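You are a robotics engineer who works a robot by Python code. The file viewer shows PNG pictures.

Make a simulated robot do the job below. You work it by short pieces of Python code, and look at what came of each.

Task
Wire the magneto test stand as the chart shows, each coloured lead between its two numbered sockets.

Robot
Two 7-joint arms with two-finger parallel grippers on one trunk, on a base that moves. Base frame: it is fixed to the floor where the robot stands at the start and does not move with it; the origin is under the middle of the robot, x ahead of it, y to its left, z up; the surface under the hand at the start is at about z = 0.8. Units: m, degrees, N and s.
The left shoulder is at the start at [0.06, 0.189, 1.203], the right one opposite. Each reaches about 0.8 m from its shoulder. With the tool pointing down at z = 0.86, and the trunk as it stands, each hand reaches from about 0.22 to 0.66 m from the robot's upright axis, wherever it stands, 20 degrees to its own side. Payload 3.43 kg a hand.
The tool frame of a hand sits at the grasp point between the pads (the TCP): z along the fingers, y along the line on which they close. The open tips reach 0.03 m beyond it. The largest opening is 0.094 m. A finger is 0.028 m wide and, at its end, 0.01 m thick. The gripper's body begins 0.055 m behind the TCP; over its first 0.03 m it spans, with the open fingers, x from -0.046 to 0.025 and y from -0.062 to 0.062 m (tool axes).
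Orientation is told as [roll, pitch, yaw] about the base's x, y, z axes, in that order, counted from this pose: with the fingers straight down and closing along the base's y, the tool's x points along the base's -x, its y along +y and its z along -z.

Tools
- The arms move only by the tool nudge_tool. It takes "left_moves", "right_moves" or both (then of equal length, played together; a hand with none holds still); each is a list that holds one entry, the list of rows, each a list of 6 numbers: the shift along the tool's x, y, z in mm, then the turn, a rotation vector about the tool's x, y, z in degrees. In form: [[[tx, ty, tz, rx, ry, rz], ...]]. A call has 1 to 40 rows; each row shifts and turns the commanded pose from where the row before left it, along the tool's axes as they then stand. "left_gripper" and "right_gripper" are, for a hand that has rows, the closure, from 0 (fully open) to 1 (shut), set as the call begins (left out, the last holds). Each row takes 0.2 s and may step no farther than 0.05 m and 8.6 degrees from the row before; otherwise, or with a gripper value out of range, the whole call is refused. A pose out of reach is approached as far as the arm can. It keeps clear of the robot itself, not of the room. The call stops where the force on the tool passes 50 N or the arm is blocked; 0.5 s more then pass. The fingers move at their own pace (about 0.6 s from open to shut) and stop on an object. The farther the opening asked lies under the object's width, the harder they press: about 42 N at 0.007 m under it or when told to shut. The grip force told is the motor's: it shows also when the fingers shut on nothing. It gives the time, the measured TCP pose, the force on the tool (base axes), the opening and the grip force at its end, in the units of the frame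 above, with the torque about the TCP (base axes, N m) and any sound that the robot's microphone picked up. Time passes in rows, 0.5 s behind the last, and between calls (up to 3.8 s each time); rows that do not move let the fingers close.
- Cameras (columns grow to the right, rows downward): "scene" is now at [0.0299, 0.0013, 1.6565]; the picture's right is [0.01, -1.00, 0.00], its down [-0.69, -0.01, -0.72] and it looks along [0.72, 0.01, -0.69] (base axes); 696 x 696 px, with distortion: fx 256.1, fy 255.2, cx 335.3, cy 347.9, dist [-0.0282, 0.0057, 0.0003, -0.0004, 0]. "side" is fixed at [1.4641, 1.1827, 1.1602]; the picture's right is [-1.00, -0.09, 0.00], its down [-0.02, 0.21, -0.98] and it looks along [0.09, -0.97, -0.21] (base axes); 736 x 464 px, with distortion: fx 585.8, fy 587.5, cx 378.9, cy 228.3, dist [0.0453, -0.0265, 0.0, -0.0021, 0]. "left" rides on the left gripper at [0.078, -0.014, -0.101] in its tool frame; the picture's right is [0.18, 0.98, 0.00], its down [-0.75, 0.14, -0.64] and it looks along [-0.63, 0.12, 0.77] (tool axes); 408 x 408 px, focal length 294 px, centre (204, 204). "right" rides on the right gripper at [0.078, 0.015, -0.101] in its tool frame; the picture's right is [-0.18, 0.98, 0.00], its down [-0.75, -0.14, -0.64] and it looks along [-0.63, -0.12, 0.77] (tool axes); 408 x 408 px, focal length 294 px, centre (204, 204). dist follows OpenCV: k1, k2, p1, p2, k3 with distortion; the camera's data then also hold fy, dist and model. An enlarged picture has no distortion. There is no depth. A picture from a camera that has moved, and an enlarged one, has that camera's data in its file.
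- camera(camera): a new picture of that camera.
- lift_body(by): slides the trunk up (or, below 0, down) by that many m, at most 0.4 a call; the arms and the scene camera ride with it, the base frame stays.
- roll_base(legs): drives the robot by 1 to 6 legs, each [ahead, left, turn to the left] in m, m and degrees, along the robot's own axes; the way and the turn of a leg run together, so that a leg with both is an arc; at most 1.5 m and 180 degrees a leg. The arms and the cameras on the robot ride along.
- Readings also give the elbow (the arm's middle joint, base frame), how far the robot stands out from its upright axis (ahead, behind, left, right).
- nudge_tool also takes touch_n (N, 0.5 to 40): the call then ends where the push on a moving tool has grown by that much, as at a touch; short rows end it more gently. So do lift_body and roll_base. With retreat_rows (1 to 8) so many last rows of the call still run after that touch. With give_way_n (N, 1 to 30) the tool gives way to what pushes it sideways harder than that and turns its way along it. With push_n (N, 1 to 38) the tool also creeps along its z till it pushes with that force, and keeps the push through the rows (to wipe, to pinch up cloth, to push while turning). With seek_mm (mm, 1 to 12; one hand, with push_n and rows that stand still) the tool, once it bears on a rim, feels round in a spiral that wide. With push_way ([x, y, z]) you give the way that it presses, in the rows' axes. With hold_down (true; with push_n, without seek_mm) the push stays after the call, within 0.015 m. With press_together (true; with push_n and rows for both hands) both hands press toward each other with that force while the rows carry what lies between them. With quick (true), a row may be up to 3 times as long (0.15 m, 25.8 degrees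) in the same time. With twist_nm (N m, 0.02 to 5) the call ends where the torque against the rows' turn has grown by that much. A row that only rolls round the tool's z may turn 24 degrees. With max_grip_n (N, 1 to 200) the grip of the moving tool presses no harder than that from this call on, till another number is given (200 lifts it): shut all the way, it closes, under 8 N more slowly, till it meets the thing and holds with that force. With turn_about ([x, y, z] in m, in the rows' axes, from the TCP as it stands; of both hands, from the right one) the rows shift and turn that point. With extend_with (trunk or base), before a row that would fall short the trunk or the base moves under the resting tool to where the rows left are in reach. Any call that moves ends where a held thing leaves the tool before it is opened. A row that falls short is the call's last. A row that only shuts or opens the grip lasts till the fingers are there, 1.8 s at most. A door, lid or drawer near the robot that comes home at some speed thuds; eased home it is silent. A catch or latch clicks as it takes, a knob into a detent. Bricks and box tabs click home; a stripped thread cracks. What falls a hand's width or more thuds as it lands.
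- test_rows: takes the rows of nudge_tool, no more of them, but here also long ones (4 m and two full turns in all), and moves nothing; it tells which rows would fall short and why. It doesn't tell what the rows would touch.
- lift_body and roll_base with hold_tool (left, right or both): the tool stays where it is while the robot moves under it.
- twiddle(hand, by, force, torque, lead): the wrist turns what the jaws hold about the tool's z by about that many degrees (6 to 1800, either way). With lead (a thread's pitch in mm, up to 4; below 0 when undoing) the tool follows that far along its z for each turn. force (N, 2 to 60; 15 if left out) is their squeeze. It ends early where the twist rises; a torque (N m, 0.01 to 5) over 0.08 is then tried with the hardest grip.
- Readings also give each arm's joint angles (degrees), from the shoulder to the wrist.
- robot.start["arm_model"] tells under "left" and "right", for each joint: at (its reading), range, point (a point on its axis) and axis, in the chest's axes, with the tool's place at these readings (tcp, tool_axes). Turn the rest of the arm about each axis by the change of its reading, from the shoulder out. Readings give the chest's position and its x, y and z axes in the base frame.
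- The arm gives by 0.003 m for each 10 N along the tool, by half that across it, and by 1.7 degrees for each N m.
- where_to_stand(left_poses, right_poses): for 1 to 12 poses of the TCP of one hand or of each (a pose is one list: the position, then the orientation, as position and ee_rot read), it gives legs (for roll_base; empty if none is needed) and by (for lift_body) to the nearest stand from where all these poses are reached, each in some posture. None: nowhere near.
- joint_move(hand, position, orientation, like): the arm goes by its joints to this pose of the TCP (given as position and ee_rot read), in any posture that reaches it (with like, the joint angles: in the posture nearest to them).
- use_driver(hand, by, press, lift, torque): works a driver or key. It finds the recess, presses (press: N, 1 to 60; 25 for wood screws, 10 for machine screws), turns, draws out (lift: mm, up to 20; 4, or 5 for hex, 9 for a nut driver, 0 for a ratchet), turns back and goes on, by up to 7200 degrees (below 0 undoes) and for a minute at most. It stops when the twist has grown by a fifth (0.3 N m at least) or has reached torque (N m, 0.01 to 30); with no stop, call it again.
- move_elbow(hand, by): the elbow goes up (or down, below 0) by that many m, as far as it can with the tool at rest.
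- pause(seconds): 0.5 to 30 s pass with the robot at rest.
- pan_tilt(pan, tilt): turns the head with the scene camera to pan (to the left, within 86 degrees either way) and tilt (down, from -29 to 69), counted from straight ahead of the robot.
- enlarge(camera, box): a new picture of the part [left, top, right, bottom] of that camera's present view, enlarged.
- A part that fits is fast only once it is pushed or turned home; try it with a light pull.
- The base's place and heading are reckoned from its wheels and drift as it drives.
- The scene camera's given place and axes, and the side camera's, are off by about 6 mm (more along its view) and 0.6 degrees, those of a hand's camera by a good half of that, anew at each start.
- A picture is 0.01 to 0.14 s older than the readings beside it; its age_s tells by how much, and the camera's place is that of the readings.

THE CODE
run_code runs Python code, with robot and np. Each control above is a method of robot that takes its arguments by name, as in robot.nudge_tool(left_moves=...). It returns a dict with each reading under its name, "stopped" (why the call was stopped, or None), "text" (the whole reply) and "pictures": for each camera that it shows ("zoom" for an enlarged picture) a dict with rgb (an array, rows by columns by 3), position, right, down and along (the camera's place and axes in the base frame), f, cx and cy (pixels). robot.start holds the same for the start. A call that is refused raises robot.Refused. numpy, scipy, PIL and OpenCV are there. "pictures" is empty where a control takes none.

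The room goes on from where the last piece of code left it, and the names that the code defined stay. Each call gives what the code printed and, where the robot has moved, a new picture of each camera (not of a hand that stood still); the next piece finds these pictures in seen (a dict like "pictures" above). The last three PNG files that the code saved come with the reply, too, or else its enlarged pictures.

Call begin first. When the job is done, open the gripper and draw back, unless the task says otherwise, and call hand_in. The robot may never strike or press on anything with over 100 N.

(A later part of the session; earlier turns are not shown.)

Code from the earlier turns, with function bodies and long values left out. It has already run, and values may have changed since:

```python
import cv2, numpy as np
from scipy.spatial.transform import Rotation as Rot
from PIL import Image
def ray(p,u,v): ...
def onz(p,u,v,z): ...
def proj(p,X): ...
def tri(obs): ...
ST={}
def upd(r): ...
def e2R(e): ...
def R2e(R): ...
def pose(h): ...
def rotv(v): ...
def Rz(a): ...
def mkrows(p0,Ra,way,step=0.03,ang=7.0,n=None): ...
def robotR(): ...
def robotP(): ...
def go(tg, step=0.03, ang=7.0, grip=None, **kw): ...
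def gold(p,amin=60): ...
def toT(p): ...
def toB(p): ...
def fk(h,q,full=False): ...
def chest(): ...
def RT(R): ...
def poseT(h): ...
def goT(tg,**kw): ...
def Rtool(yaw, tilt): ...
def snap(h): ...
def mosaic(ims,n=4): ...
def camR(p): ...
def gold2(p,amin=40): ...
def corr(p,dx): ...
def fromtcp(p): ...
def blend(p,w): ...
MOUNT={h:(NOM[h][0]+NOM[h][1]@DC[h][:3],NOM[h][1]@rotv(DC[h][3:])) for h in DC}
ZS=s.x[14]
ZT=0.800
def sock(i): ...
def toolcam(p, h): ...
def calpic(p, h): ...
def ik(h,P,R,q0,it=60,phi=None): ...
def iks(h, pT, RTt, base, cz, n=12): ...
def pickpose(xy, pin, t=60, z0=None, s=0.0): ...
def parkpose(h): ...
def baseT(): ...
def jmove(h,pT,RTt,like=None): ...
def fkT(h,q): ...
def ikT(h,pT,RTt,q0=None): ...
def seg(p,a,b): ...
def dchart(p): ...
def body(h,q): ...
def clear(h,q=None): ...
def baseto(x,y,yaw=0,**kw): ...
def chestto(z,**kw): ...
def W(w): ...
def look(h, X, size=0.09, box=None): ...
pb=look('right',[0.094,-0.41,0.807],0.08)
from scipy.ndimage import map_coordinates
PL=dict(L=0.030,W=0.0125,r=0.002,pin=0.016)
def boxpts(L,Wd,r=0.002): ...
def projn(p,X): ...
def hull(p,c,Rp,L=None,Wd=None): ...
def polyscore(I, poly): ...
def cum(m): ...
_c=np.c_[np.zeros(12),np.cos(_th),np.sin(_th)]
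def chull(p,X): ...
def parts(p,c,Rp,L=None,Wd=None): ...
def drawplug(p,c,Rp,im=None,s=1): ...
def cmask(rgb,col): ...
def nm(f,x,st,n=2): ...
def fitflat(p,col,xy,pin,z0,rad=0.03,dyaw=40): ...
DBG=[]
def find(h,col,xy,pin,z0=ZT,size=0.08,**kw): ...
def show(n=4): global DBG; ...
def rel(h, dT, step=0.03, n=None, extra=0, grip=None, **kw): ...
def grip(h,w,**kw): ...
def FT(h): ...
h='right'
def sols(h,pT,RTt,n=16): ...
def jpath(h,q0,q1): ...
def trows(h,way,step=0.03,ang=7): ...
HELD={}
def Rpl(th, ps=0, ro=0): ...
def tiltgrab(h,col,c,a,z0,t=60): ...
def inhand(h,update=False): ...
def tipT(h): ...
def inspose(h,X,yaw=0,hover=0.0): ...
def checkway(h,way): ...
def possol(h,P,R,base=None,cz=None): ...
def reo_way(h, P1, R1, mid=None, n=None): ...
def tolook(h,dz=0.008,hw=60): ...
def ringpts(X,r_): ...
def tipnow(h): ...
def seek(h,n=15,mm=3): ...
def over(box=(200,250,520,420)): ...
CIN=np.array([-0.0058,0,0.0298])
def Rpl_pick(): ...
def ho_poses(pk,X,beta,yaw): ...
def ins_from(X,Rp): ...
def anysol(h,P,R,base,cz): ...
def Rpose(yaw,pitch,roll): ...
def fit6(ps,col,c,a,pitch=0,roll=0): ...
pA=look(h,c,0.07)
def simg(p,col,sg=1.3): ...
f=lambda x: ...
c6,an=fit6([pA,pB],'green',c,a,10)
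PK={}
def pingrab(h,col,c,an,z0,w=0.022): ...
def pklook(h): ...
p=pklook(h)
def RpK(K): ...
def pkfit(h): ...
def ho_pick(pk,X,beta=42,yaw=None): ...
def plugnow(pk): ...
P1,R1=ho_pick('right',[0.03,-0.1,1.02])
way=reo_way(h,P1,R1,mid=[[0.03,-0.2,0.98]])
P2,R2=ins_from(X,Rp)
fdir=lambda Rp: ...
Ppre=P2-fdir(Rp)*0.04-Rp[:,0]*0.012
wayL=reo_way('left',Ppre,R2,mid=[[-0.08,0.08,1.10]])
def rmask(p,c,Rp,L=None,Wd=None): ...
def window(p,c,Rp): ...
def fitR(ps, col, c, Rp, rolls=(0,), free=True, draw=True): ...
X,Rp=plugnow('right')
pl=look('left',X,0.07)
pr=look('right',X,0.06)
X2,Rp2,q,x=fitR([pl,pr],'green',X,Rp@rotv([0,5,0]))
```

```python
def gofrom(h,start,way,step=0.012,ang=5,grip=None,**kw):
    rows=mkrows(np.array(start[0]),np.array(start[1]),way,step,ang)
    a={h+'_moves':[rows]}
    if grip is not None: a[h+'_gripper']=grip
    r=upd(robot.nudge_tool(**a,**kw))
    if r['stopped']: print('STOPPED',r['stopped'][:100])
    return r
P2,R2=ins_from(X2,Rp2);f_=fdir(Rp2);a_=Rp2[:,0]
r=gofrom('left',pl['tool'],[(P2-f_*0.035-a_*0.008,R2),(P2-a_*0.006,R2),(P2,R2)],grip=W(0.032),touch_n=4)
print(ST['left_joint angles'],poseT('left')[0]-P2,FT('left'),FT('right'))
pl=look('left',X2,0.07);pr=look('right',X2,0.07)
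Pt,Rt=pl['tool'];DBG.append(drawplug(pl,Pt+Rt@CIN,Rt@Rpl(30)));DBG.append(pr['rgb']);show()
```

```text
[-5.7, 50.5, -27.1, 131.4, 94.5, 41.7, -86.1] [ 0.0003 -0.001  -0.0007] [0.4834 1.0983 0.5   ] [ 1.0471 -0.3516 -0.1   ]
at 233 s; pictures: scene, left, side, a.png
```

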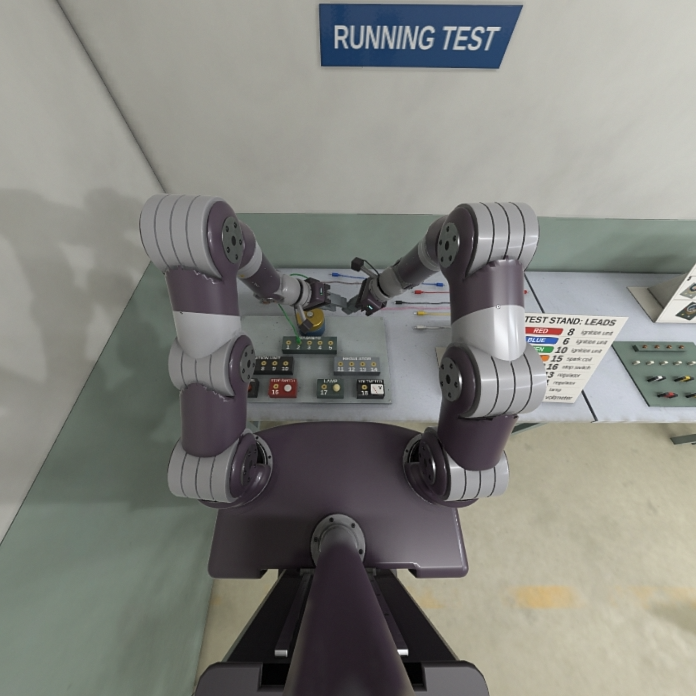

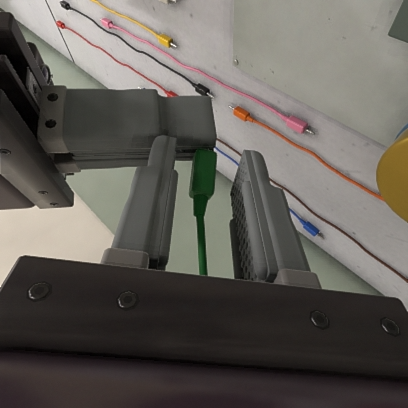

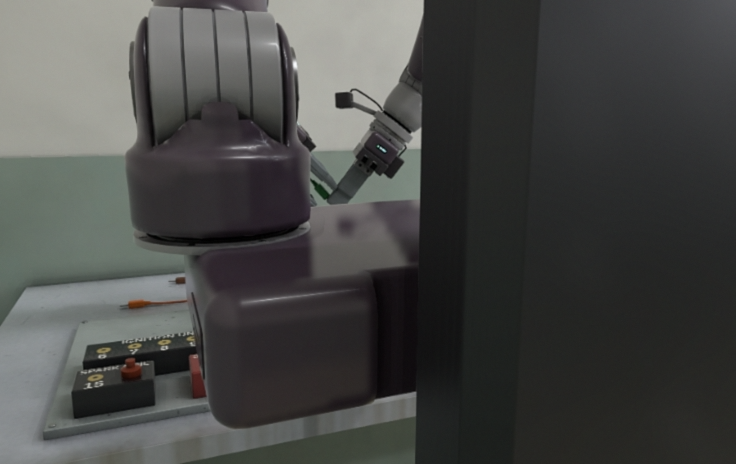

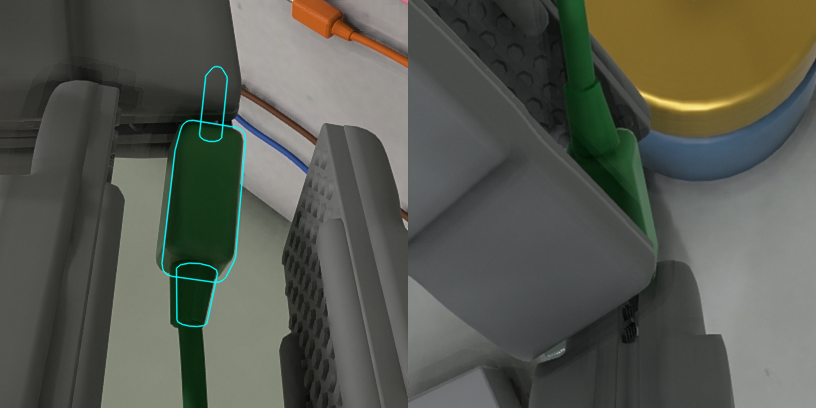

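```python
r=grip('left',None);print('width',r['left_width'],FT('left'),FT('right'))
assert 0.009<r['left_width']<0.013
grip('right',0.018)
P,R=poseT('right');rel('right',a_*0.02-R[:,2]*0.02,step=0.01);rel('right',[0,-0.10,0.03])
HELD['left']=dict(col='green',c=CIN.copy(),th=30,ps=0.)
h='left';p=inhand(h)
P1,R1=inspose(h,sock(10),0,0.07)
way=reo_way(h,P1,R1,mid=[[-0.03,0.0,1.02]]);checkway(h,way)
goT({h:way},step=0.04,ang=8.5);print(ST['left_joint angles'],poseT(h)[0]-P1)
P1,R1=inspose(h,sock(10),0,0.016);goT({h:[(P1,R1)]},step=0.02)
def findring(p,X,rad=0.008):
    hsv=cv2.cvtColor(cv2.GaussianBlur(p['rgb'],(0,0),1.0),cv2.COLOR_RGB2HSV)
    g=((hsv[...,0]>15)&(hsv[...,0]<33)&(hsv[...,1]>80)&(hsv[...,2]>45)).astype(np.float32)
    ax=np.arange(-0.02,0.02001,0.0002);gx,gy=np.meshgrid(ax,ax,indexing='ij')
    u=projn(p,np.stack([X[0]+gx,X[1]+gy,0*gx+X[2]],-1))
    G=map_coordinates(g,[u[...,1]-.5,u[...,0]-.5],order=1).astype(np.float32)
    k=np.arange(-55,56)*0.0002;rr=np.hypot(*np.meshgrid(k,k));K=((rr<0.008)&(rr>0.0029)).astype(np.float32)
    ar=K.sum();K=K-1.0*((rr>0.0083)&(rr<0.011))-2.0*(rr<0.0025)
    C_=cv2.filter2D(G,-1,K.astype(np.float32),borderType=cv2.BORDER_CONSTANT)/ar;C_[np.hypot(gx,gy)>rad]=-9
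    C_=cv2.GaussianBlur(C_,(0,0),1);i=np.unravel_index(C_.argmax(),C_.shape)
    return np.array([X[0]+gx[i],X[1]+gy[i],X[2]]),float(C_[i])
def aim(h,i,s=1.5,dz=0.008):
    p=tolook(h,dz);Pt,Rt=p['tool'];H=HELD[h];Xs,q=findring(p,sock(i));tip=Pt+Rt@tipT(h)
    im=drawplug(p,Pt+Rt@H['c'],Rt@Rpl(H['th'],H['ps']),s=s)
    cv2.polylines(im,[np.round(projn(p,ringpts(Xs,0.008))*s).astype(np.int32)],True,(255,0,255),1)
    print('ring-model',np.round((Xs-sock(i))*1000,1),'q',round(q,2),'tip-ring',np.round((tip-Xs)*1000,1));return p,Xs,tip,q,im
p,Xs,tip,q,im=aim(h,10);Image.fromarray(im).save('b.png');show()
```

```text
width 0.0107 [-0.4209  1.2778 -0.5   ] [ 0.3661 -0.1611 -0.1   ]
way: chart 0.364 low 0.931 ikerr 0.0148 qend [  -1.  -15.   66.  111.  161.   12. -161.] | left hand would fall short: row 11 (row 11: joint 2, 5 at its end (1 is at the shoulder); short by 0.017 m and 4.0 degrees; another posture of the arm reaches the last pose; with extend_with the robot looks for a place from which 
[-4.3, -14.7, 61.8, 113.2, 163.8, 10.2, -160.2] [ 0.0113 -0.0121  0.0083]
ring-model [-7.  -0.8  0. ] q 0.0 tip-ring [16.8 -9.1 62.8]
at 242 s; pictures: scene, right, left, side, b.png, a.png
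```

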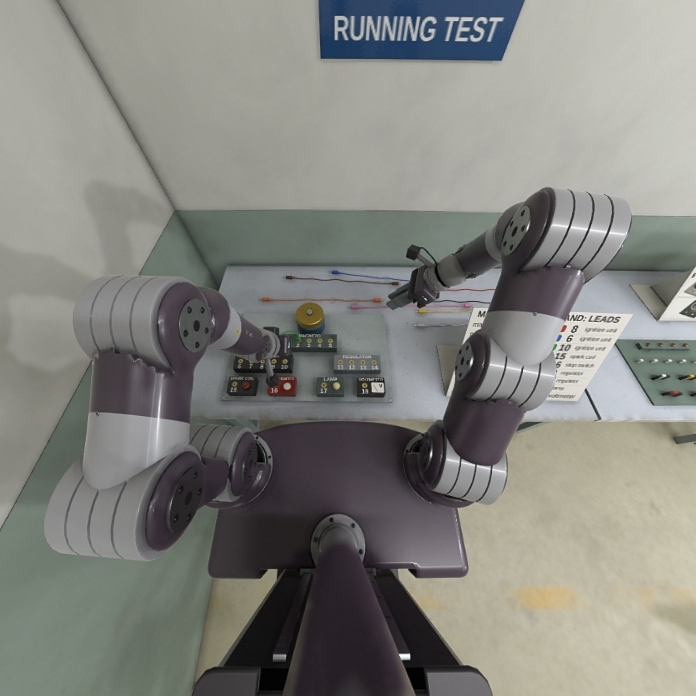

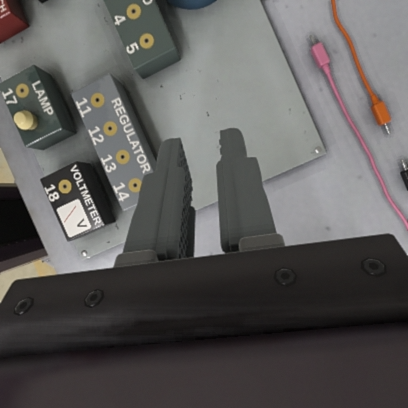

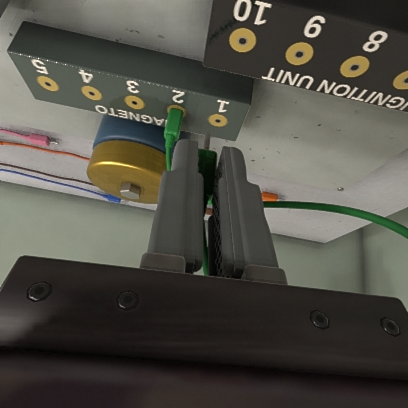

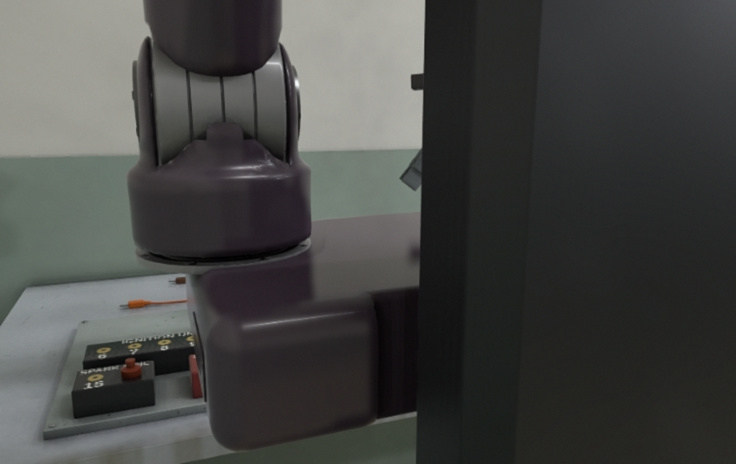

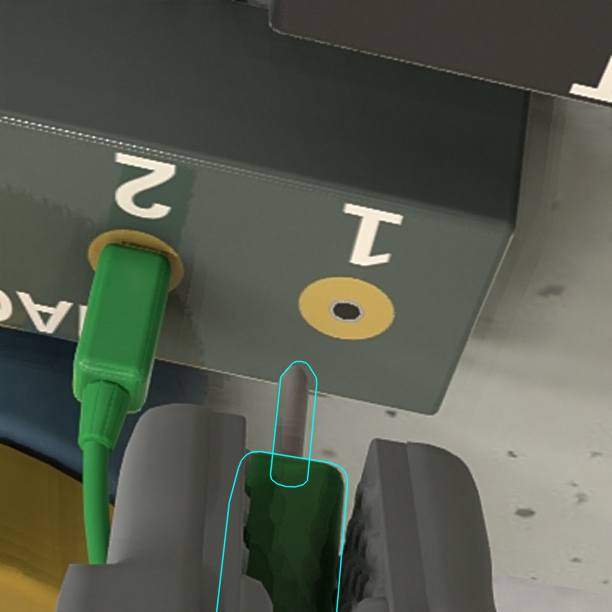

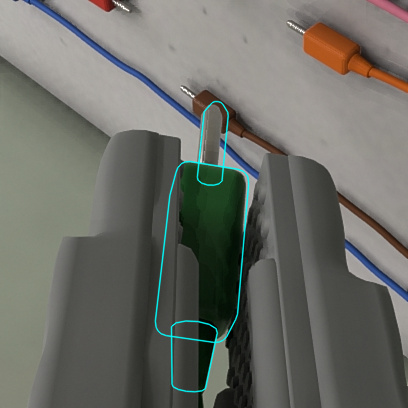

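```python
print(poseT(h)[0],ST['left_joint angles'],ST['chest position'])
r=rel(h,[0.02,0,0.04],step=0.01);print(poseT(h)[0],ST['left_joint angles'],r['text'][-300:])
r=baseto(-0.61,-0.10,hold_tool='left');print(baseT(),poseT(h)[0],R2e(poseT(h)[1]),ST['left_joint angles'],poseT('right')[0],clear('right'))
```

```text
[-0.0892  0.067   0.9591] [-3.4, -17.0, 67.8, 109.5, 163.7, 10.2, -161.2] [1.439, 0.6759, 1.1553]
[-0.0704  0.0654  0.9992] [-3.4, -11.5, 54.3, 113.6, 153.8, 6.5, -151.2]  -330.0]
trunk travel left (down, up): [-0.736, 0.254]
robot x, y, heading: [1.4378, 0.6785, -65.1]
stands out: [0.523, 0.249, 0.266, 0.349]
chest position: [1.438, 0.6763, 1.1632]
chest axes: [[0.4176, -0.9086, -0.0014], [0.9086, 0.4176, 0.0003], [0.0003, -0.0014, 1.0]]
head pan, tilt: [-0.1, 60.0]
[-0.6079 -0.1012  0.845 ] [-0.0709  0.0652  0.9995] [ -4.4   -29.3     0.645] [-2.4, 41.7, -9.9, 119.4, 104.8, 3.4, -103.0] [-0.1262 -0.2618  1.0503] {'chart': np.float64(0.12), 'armlow': np.float64(1.166)}
at 247 s; pictures: scene, right, left, side
```

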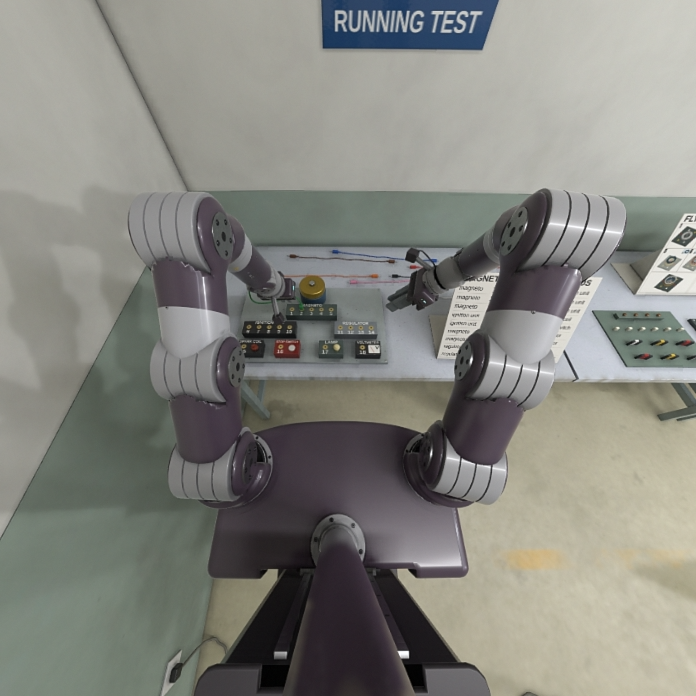

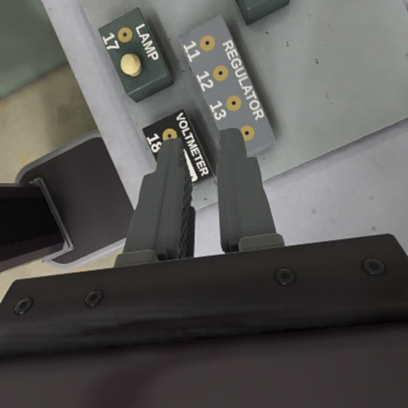

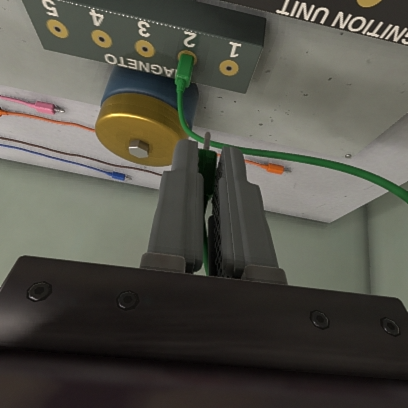

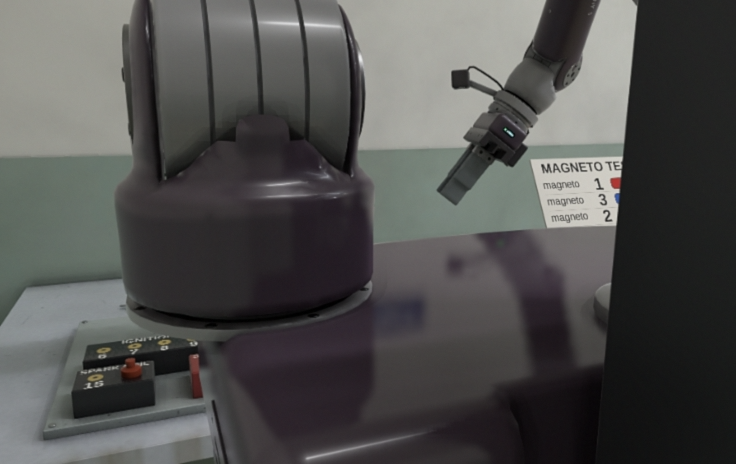

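```python
def safe(h,way,step=0.04,ang=8.5,minchart=0.025,v=False,**kw):
    q=np.array(ST[h+'_joint angles']);mc=9
    P0,R0_=poseT(h)
    for P,R in way:
        rv=Rot.from_matrix(R0_.T@R).as_rotvec(degrees=True);n=int(max(np.linalg.norm(np.array(P)-P0)/0.05,np.linalg.norm(rv)/15))+1
        for s in np.linspace(0,1,n+1)[1:]:
            q,e=ikT(h,P0+(np.array(P)-P0)*s,R0_@rotv(rv*s),q);mc=min(mc,clear(h,q)['chart'])
        P0,R0_=np.array(P,float),R
    t=trows(h,way,0.045,8.5)
    if 'every row is in reach' not in t or mc<minchart: raise RuntimeError(f'{h} chart {mc} q {np.round(q)} {t[:260]}')
    r=goT({h:way},step=step,ang=ang,**kw);err=np.linalg.norm(poseT(h)[0]-way[-1][0])
    if v or err>0.005: print(h,'q',np.round(ST[h+'_joint angles']),'err',round(err,4),'chart',mc)
    if r['stopped'] or err>0.012: raise RuntimeError('move did not arrive')
    return r
P1,R1=inspose(h,sock(10),0,0.016)
safe(h,[(P1+[0,0,0.05],R1),(P1,R1)],step=0.02,v=True)
p,Xs,tip,q,im=aim(h,10);Image.fromarray(im).save('b.png')
```

```text
left q [  -4.    5.   80.   63.  136.   -2. -134.] err 0.0009 chart 0.44
ring-model [ 1.8 -1.2  0. ] q 0.9 tip-ring [-2.5  1.1 15.7]
at 249 s; pictures: scene, left, side, b.png
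```

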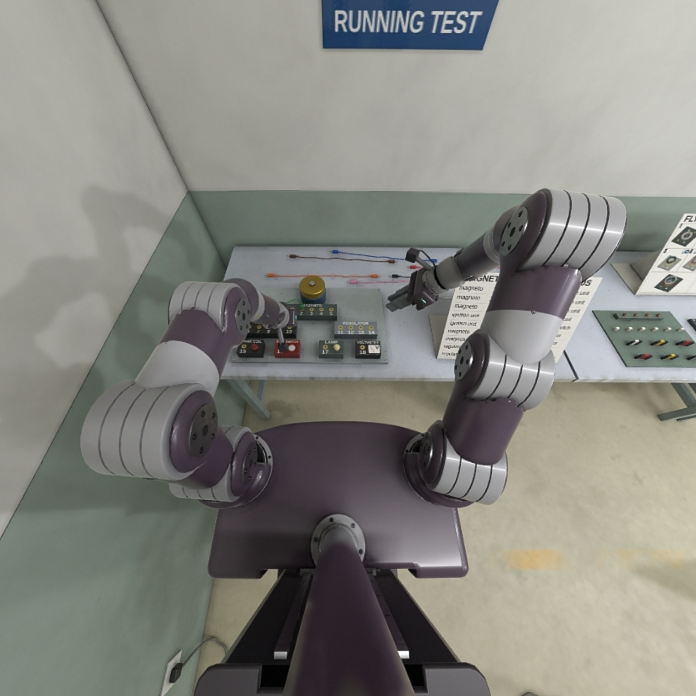

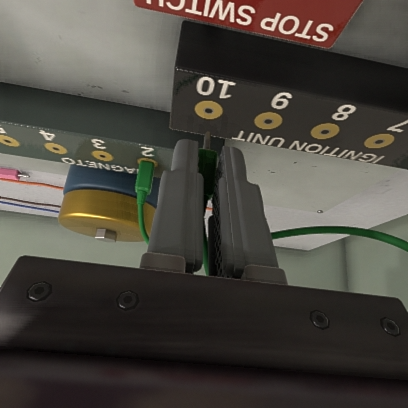

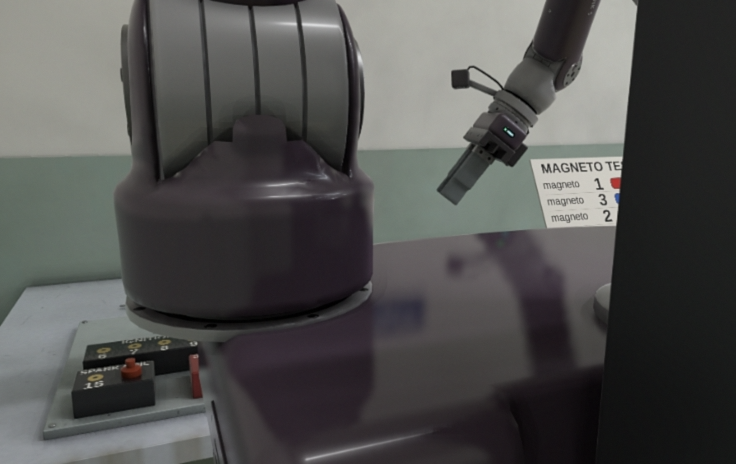

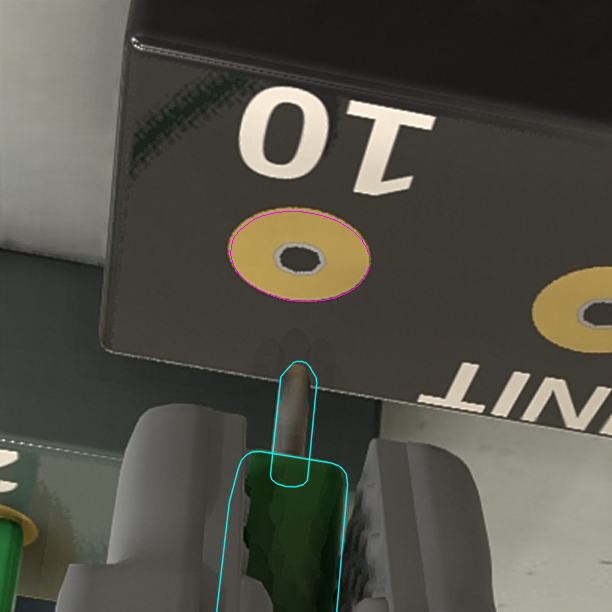

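```python
def insert(h,i,Xs,tip):
    d=Xs+[0,0,0.0045]-tip;rel(h,[d[0],d[1],0],n=1);r=rel(h,[0,0,d[2]],step=0.004,touch_n=4)
    if r['stopped']: print('touched early',FT(h))
    p,Xs2,tip,q,im=aim(h,i,s=1);DBG.append(im)
    if q>0.45 and np.linalg.norm(Xs2-Xs)<0.004:
        d=Xs2-tip
        if np.hypot(*d[:2])>0.0004: rel(h,[d[0],d[1],0],n=1)
    z0=poseT(h)[0][2];h0=tip[2]-ZS
    r=seek(h,15,3);dep=h0+poseT(h)[0][2]-z0
    print('seek: heard',r.get('heard'),'depth',round(dep*1000,1),r.get(f'the {h} tool went since the first touch'),(r['stopped'] or '')[30:90],FT(h))
    return r.get('heard'),dep
def pulltest(h):
    f0=rel(h,[0,0,0],n=3)[h+'_mean force'][2];z0=poseT(h)[0][2]
    r=rel(h,[0,0,0.0018],n=2,extra=3);f1=r[h+'_mean force'][2]
    r=rel(h,[0,0,-0.0018-0.004],n=4,extra=3);f2=r[h+'_mean force'][2]
    print('Fz rest,pull,press',f0,f1,f2,'dz',round((poseT(h)[0][2]-z0)*1000,1),r.get('heard'))
    rel(h,[0,0,0.003],n=2)
def release(h,i,back=0.09,w=0.021):
    grip(h,w);P,R=poseT(h);r=rel(h,-R[:,2]*0.03,step=0.01)
    DBG.append(look(h,sock(i)+[0,0,0.015],0.07)['rgb']);rel(h,-R[:,2]*(back-0.03),step=0.02)
HELD[h]['c'][1]=-0.0002
heard,dep=insert(h,10,Xs,tip+[0,-0.0002,0])
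if heard and dep<-0.011:
    pulltest(h);release(h,10)
show();print(ST['left_joint angles'])
```

```text
ring-model [ 0.4 -1.4  0. ] q 0.87 tip-ring [ 1.1 -0.1  4.1]
seek: heard snap depth -15.0 [-0.0007, 0.001, -0.0065] it sank and bears again, or is held from two sides; the comm [-0.3442 -0.2855  2.2   ]
Fz rest,pull,press 4.05 0.04 10.79 dz -0.1 None
[-4.8, -17.3, 88.3, 74.7, 128.9, -3.4, -125.3]
at 264 s; pictures: scene, left, side, a.png
```

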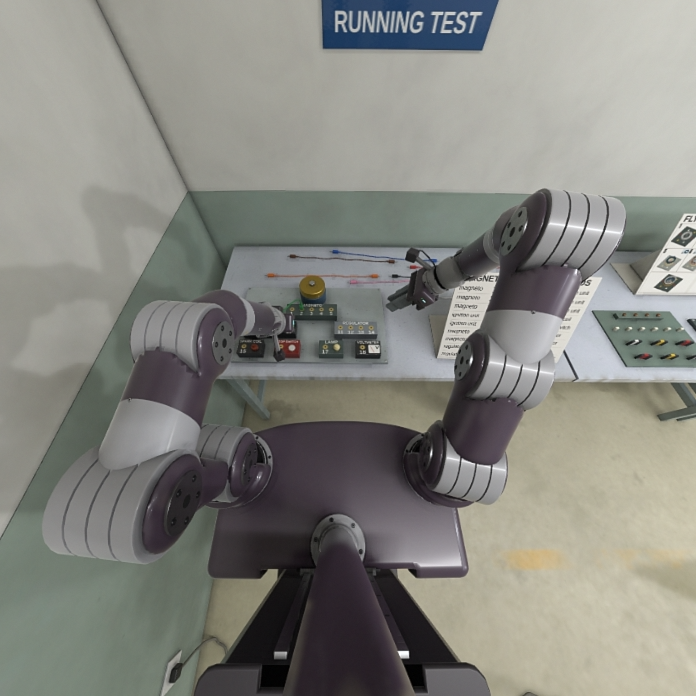

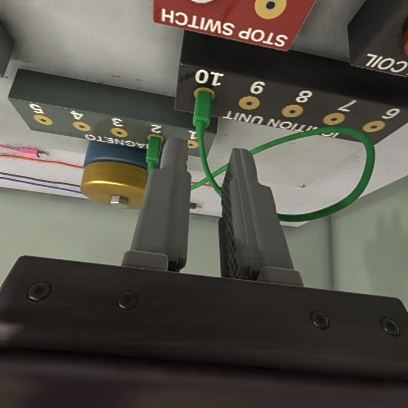

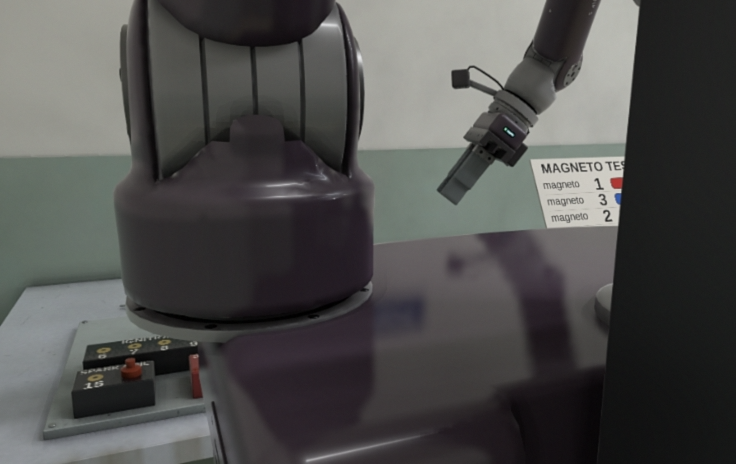

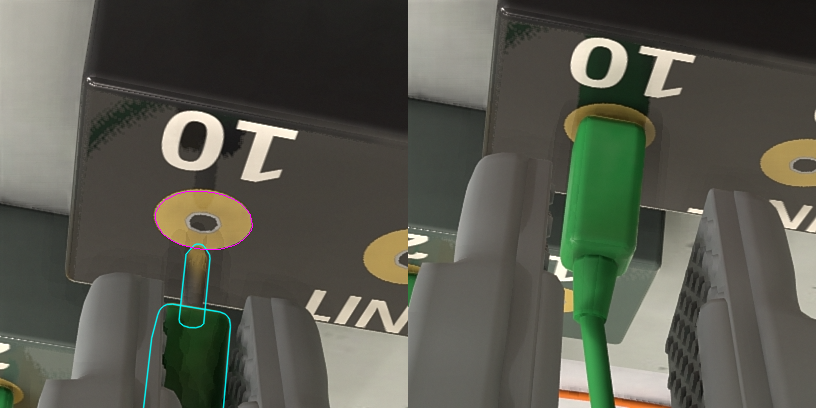

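```python
QH={'left':[22,10,10,100,0,48,0],'right':[15,10,10,100,0,48,0]}
def home(h,q=None):
    q=QH[h] if q is None else q
    P,R,_=fkT(h,q);mc,lo=jpath(h,ST[h+'_joint angles'],q)
    if mc<0.03 or lo<0.95: raise RuntimeError(f'home path {mc} {lo}')
    jmove(h,P,R,q);print('home',h,np.round(ST[h+'_joint angles']),poseT(h)[0])
def pulltest(h):
    f0=rel(h,[0,0,0],n=3)[h+'_mean force'][2];z0=poseT(h)[0][2];up=(f0+2.5)/2200
    r=rel(h,[0,0,up],n=2,extra=3);f1=r[h+'_mean force'][2]
    r=rel(h,[0,0,-0.0055],n=4,extra=3);f2=r[h+'_mean force'][2]
    print('Fz rest,pull,press',f0,f1,f2,'dz',round((poseT(h)[0][2]-z0)*1000,1),r.get('heard'))
    rel(h,[0,0,f2/2200*0.7],n=2)
rel('left',[0.03,0,0.10]);print(ST['left_joint angles'])
chestto(1.22)
rel('right',[0,0.03,0.04])
home('left');home('right')
Z=over((225,235,465,395));Image.fromarray(Z['rgb']).save('b.png')
baseto(-0.43,-0.32);print(baseT(),clear('right'),clear('left'))
```

```text
[-4.6, 6.2, 31.7, 107.6, 135.9, -3.6, -132.4]
home left [ 22.  12.   4. 103.   0.  48.   0.] [-0.1757  0.248   1.2079]
home right [ 15.  24. -18. 115.   0.  48.  -0.] [-0.1492 -0.3887  1.2053]
[-0.4288 -0.3163  1.345 ] {'chart': np.float64(0.185), 'armlow': np.float64(1.297)} {'chart': np.float64(0.447), 'armlow': np.float64(1.307)}
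at 275 s; pictures: scene, right, left, side, b.png
```

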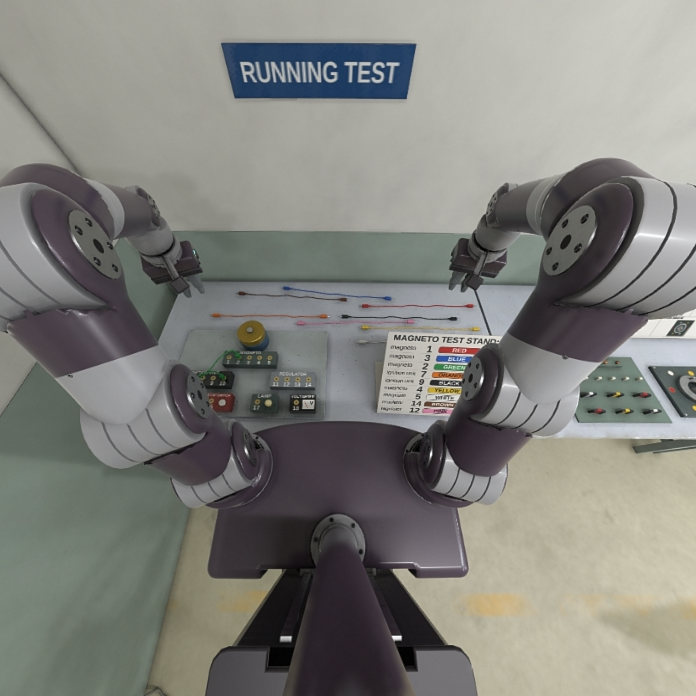

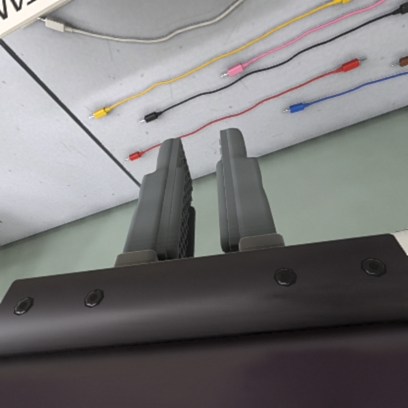

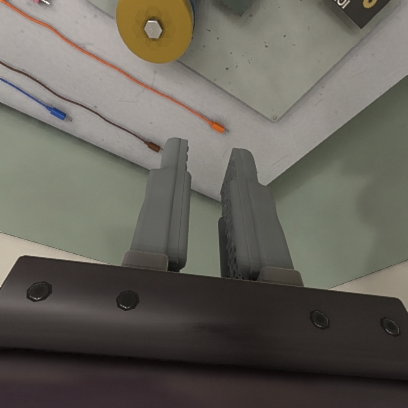

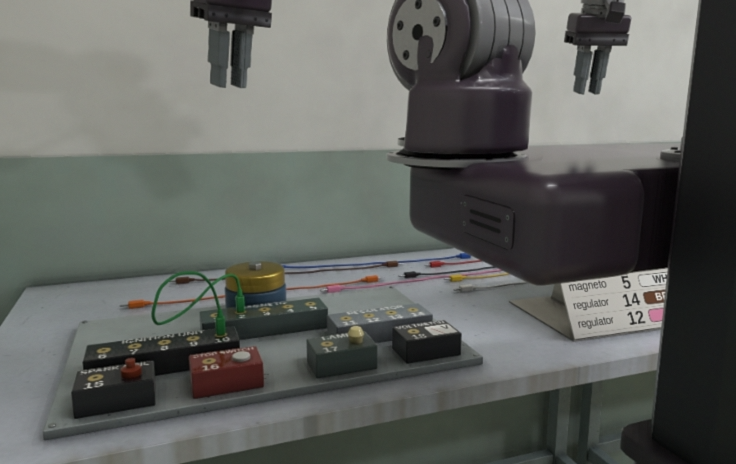

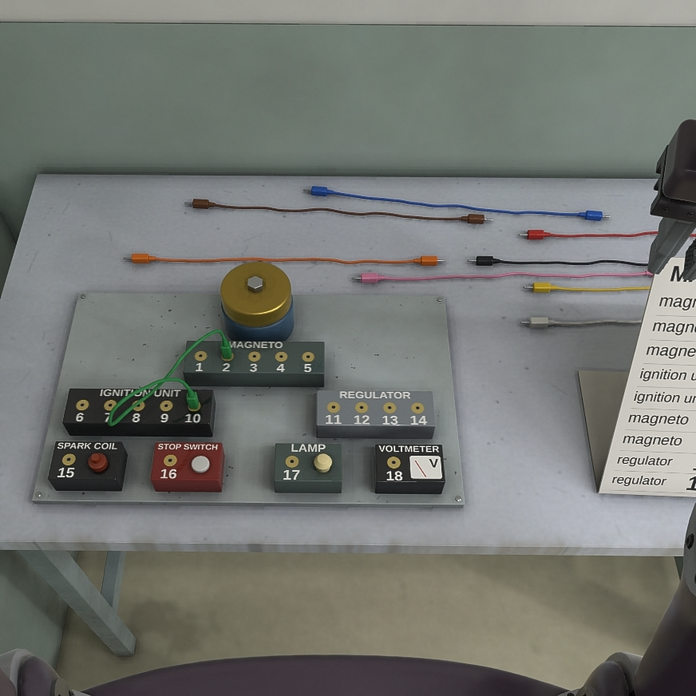

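```python
def abovepin(xy,pin,z):
    ah=np.array([np.cos(np.radians(pin)),np.sin(np.radians(pin))]);return np.r_[np.array(xy)+ah*0.03,z],Rtool(pin,0)
h='left'
P,R=abovepin([0.094,-0.41],88,0.875)
safe(h,[([0.03,-0.25,1.08],Rtool(50,0)),(P+[0,0.02,0.08],R),(P,R)],v=True,grip={h:W(0.05)})
c,a,q=find(h,'white',[0.094,-0.41],88)
p=look(h,c,0.08);DBG.append(np.dstack([((simg(p,'white')+1)*127).astype(np.uint8)]*3)//2+p['rgb']//2);show()
lab=cv2.cvtColor(p['rgb'],cv2.COLOR_RGB2LAB);u=projn(p,c).astype(int);print(lab[u[1],u[0]],lab[u[1],u[0]+45],lab[u[1],u[0]+100])
```

```text
left q [-30.  75.   6.  54.   0.  45. 116.] err 0.0032 chart 0.051
find white [ 0.0932 -0.4184  0.806 ] 45.7 q 0.83
[ 68 129 129] [110 129 131] [117 129 130]
at 280 s; pictures: scene, left, side, a.png
```

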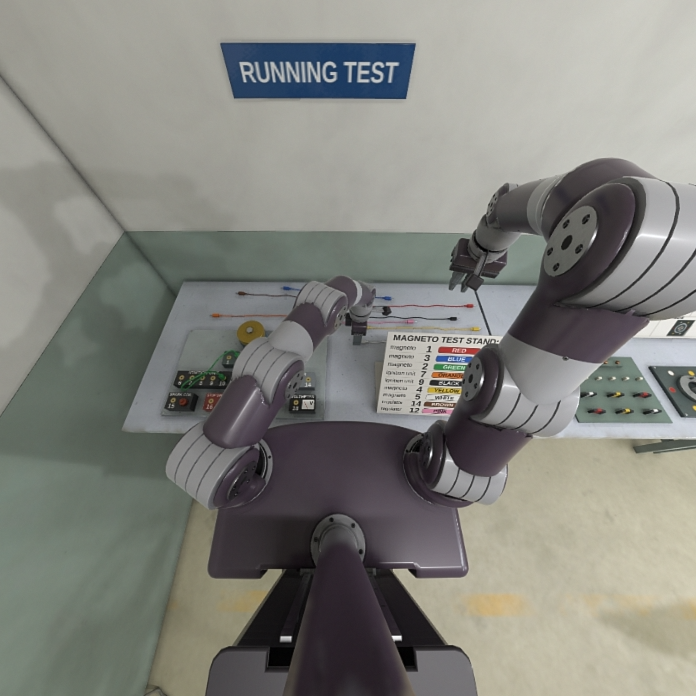

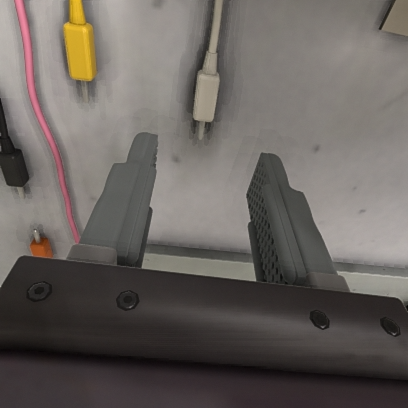

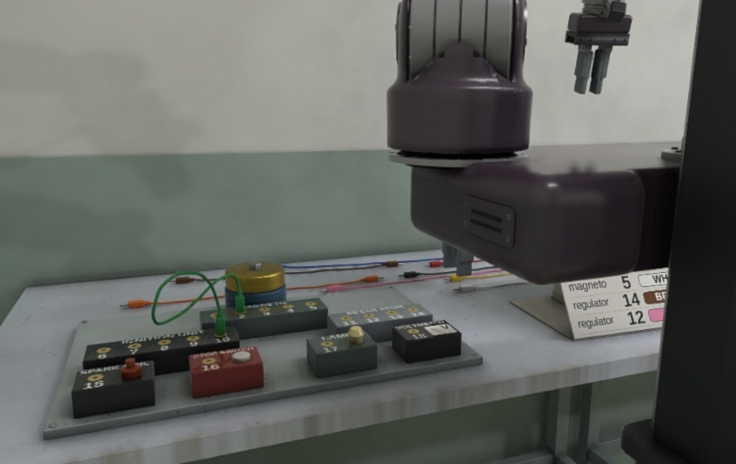

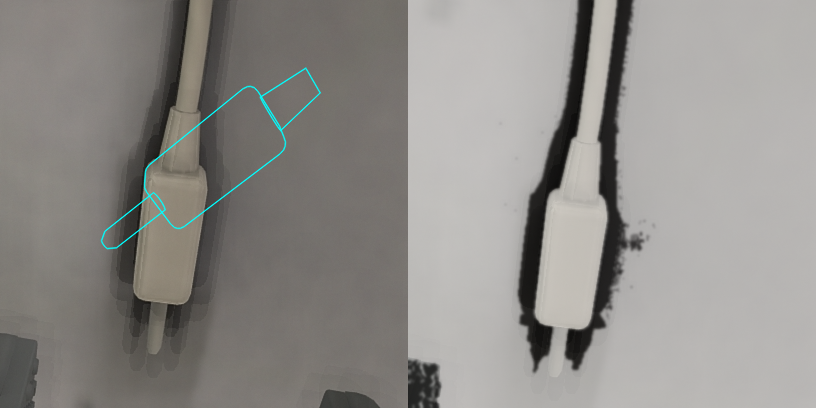

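```python
def labf(rgb,s=1.5): return cv2.cvtColor(cv2.GaussianBlur(rgb.astype(np.float32)/255,(0,0),s),cv2.COLOR_RGB2LAB)
L_=labf(p['rgb']);print('left plug',L_[260,163],L_[200,150],L_[100,185],'shadow',L_[260,120],'table',L_[260,300])
L_=labf(pb['rgb']);print('right plug',L_[180,215],L_[110,215],L_[330,222],'shadow',L_[180,258],'table',L_[180,100])
L_=labf(pA['rgb']);print('right plate',L_[40,40]); L_=labf(robot.camera(camera='left')['pictures']['left']['rgb']);print('left plate',L_[265,300])
_simg0=simg
WB={'left':5.2,'right':2.0}
def simg(p,col,sg=1.3):
    if col!='white': return _simg0(p,col,sg)
    L_=labf(p['rgb']);m=(L_[...,2]>WB[p['hand']]*np.sqrt(np.maximum(L_[...,0],25)/50))&(L_[...,0]>27)&(L_[...,2]<16)&(np.abs(L_[...,1])<4)&(L_[...,1]>-0.55*L_[...,2])
    return cv2.GaussianBlur(m.astype(np.float32),(0,0),sg)*2-1
c,a,q=find(h,'white',[0.097,-0.405],88)
pb['hand']='right'
for pp in (p,pb): DBG.append(np.dstack([((simg(pp,'white')+1)*127).astype(np.uint8)]*3)//2+pp['rgb']//2)
show()
```

```text
left plug [53.5156  0.5156  8.6719] [51.2695  0.2031  7.7031] [54.0344  0.1562  9.125 ] shadow [20.3674  0.2656  2.25  ] table [45.3125  0.875   2.5156]
right plug [50.47   -0.625   6.2188] [26.8188 -1.1562  3.3594] [52.9236 -0.0781  5.1562] shadow [23.4558  0.2344 -0.6094] table [50.4761  0.2188 -0.5469]
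right plate [48.1567 -1.6406  1.5938]
left plate [30.7861 -0.7188  1.4219]
find white [ 0.099  -0.4031  0.806 ] 90.3 q 0.97
at 280 s; pictures: scene, side, a.png
```

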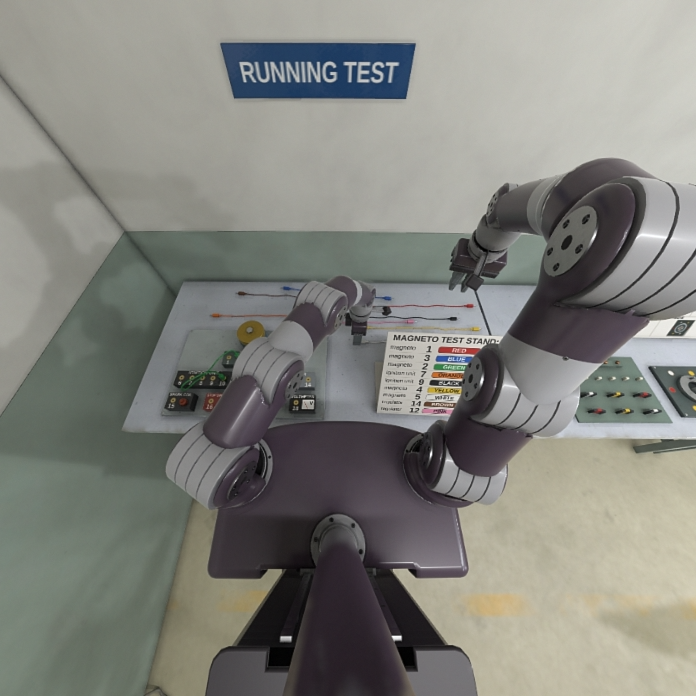

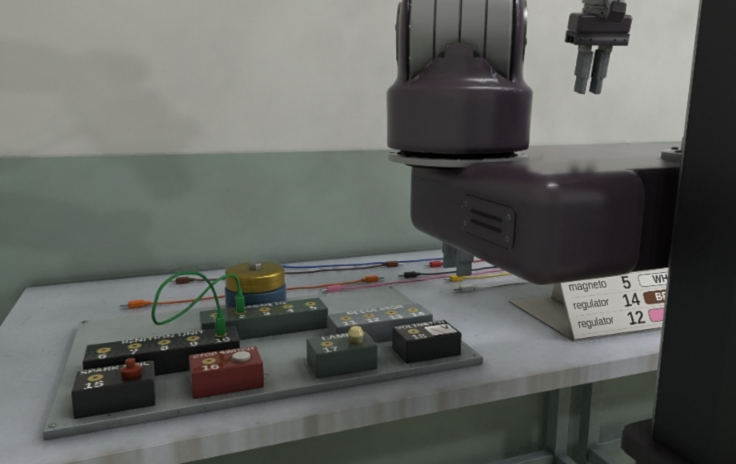

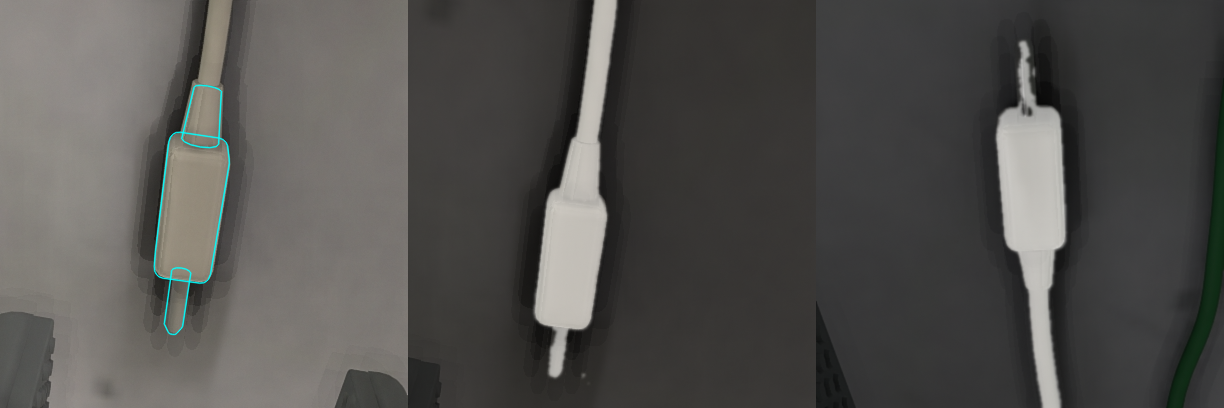

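```python
pingrab(h,'white',c,[a,0,0],ZT)
assert 0.001<ST['left_width']<0.004
P,R=poseT(h)
safe(h,[(P+[0,0.02,0.05],R),(np.array([0.11,-0.22,0.97]),Rtool(90,0))],step=0.02,v=True)
p=pklook(h);DBG.append(drawplug(p,PK[h]['c'],RpK(PK[h])))
baseto(-0.50,-0.10,hold_tool='left');print(baseT(),poseT(h)[0],ST['left_joint angles'])
safe(h,[(np.array([0.11,-0.15,1.0]),Rtool(90,0)),(np.array([0.10,0.05,1.0]),Rtool(90,10))],step=0.02,v=True)
show()
```

```text
touch True dz 0.0004 [ 0.7835 -0.4541  0.3   ]
width 0.002 41.9 [-0.4174  0.2929  0.6   ]
left q [-12.  52.  12.  73.   0.  42. 101.] err 0.0023 chart 0.064
[-0.4563 -0.2305  1.245 ] [ 0.1103 -0.2228  0.9693] [-20.7, 64.3, 5.1, 56.9, 0.1, 53.5, 109.3]
left q [13. 54.  9. 66. 12. 53. 68.] err 0.001 chart 0.187
at 295 s; pictures: scene, right, left, side, a.png
```

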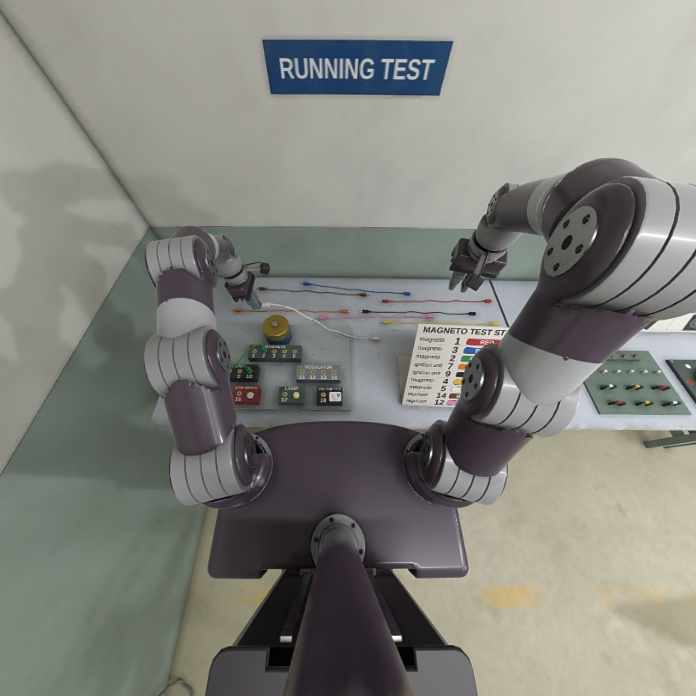

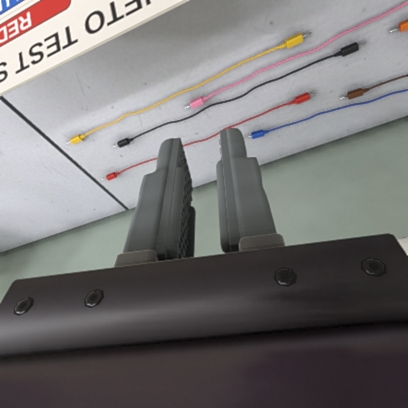

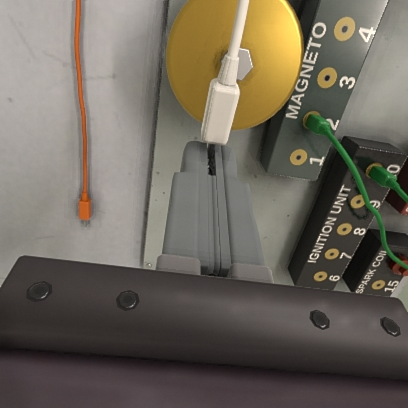

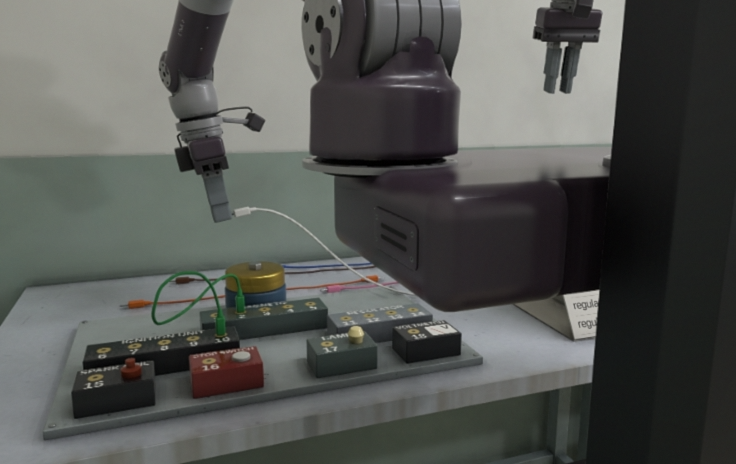

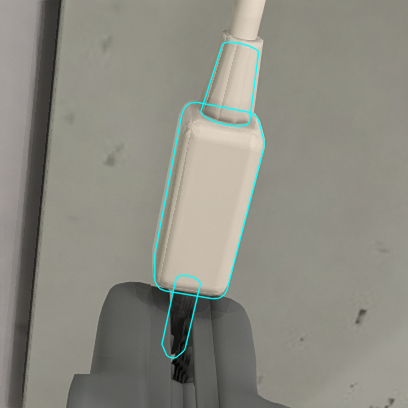

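```python
OTHER={'left':'right','right':'left'}
def ho_present(pk,X,mid=None,beta=42,yaw=None):
    P1,R1=ho_pick(pk,X,beta,yaw);safe(pk,reo_way(pk,P1,R1,mid=mid),v=True)
def ho_look(pk,rolls=(0,)):
    ins=OTHER[pk];X,Rp=plugnow(pk);P2,R2=ins_from(X,Rp)
    Ppre=P2-fdir(Rp)*0.04-Rp[:,0]*0.012
    safe(ins,reo_way(ins,Ppre,R2,mid=[Ppre-fdir(Rp)*0.03-Rp[:,0]*0.06]),grip={ins:W(0.04)},v=True)
    return ho_fit(pk,rolls)
def ho_fit(pk,rolls=(0,)):
    ins=OTHER[pk];X,Rp=plugnow(pk)
    pi=look(ins,X,0.07);pp=look(pk,X,0.06)
    X2,Rp2,q,x=fitR([pi,pp],PK[pk]['col'],X,Rp,rolls)
    global HO;HO=dict(pk=pk,X=X2,Rp=Rp2,tool=pi['tool'],q=q,x=x);return HO
P1,R1=ho_pick('left',[0.03,-0.10,1.03],beta=30);safe('left',reo_way('left',P1,R1),v=True)
baseto(-0.52,-0.10,hold_tool='left');print(baseT(),ST['left_joint angles'])
ho_present('left',[0.0,-0.10,1.03])
ho_look('left');show()
```

```text
left q [10. 29. 23. 94. 49. 42. 54.] err 0.0012 chart 0.357
[-0.5206 -0.0989  1.245 ] [-7.8, 40.4, 16.6, 81.6, 47.2, 39.4, 74.8]
left q [-4. 34. 28. 87. 72. 42. 47.] err 0.0017 chart 0.364
right q [  2.  39.   5. 121. 101.  50. -97.] err 0.0025 chart 0.141
fitR [ 0.6 -1.1  2.1 -4.3 -1.1 -0.6  0.3  1.1] q 0.96
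at 307 s; pictures: scene, right, left, side, a.png
```

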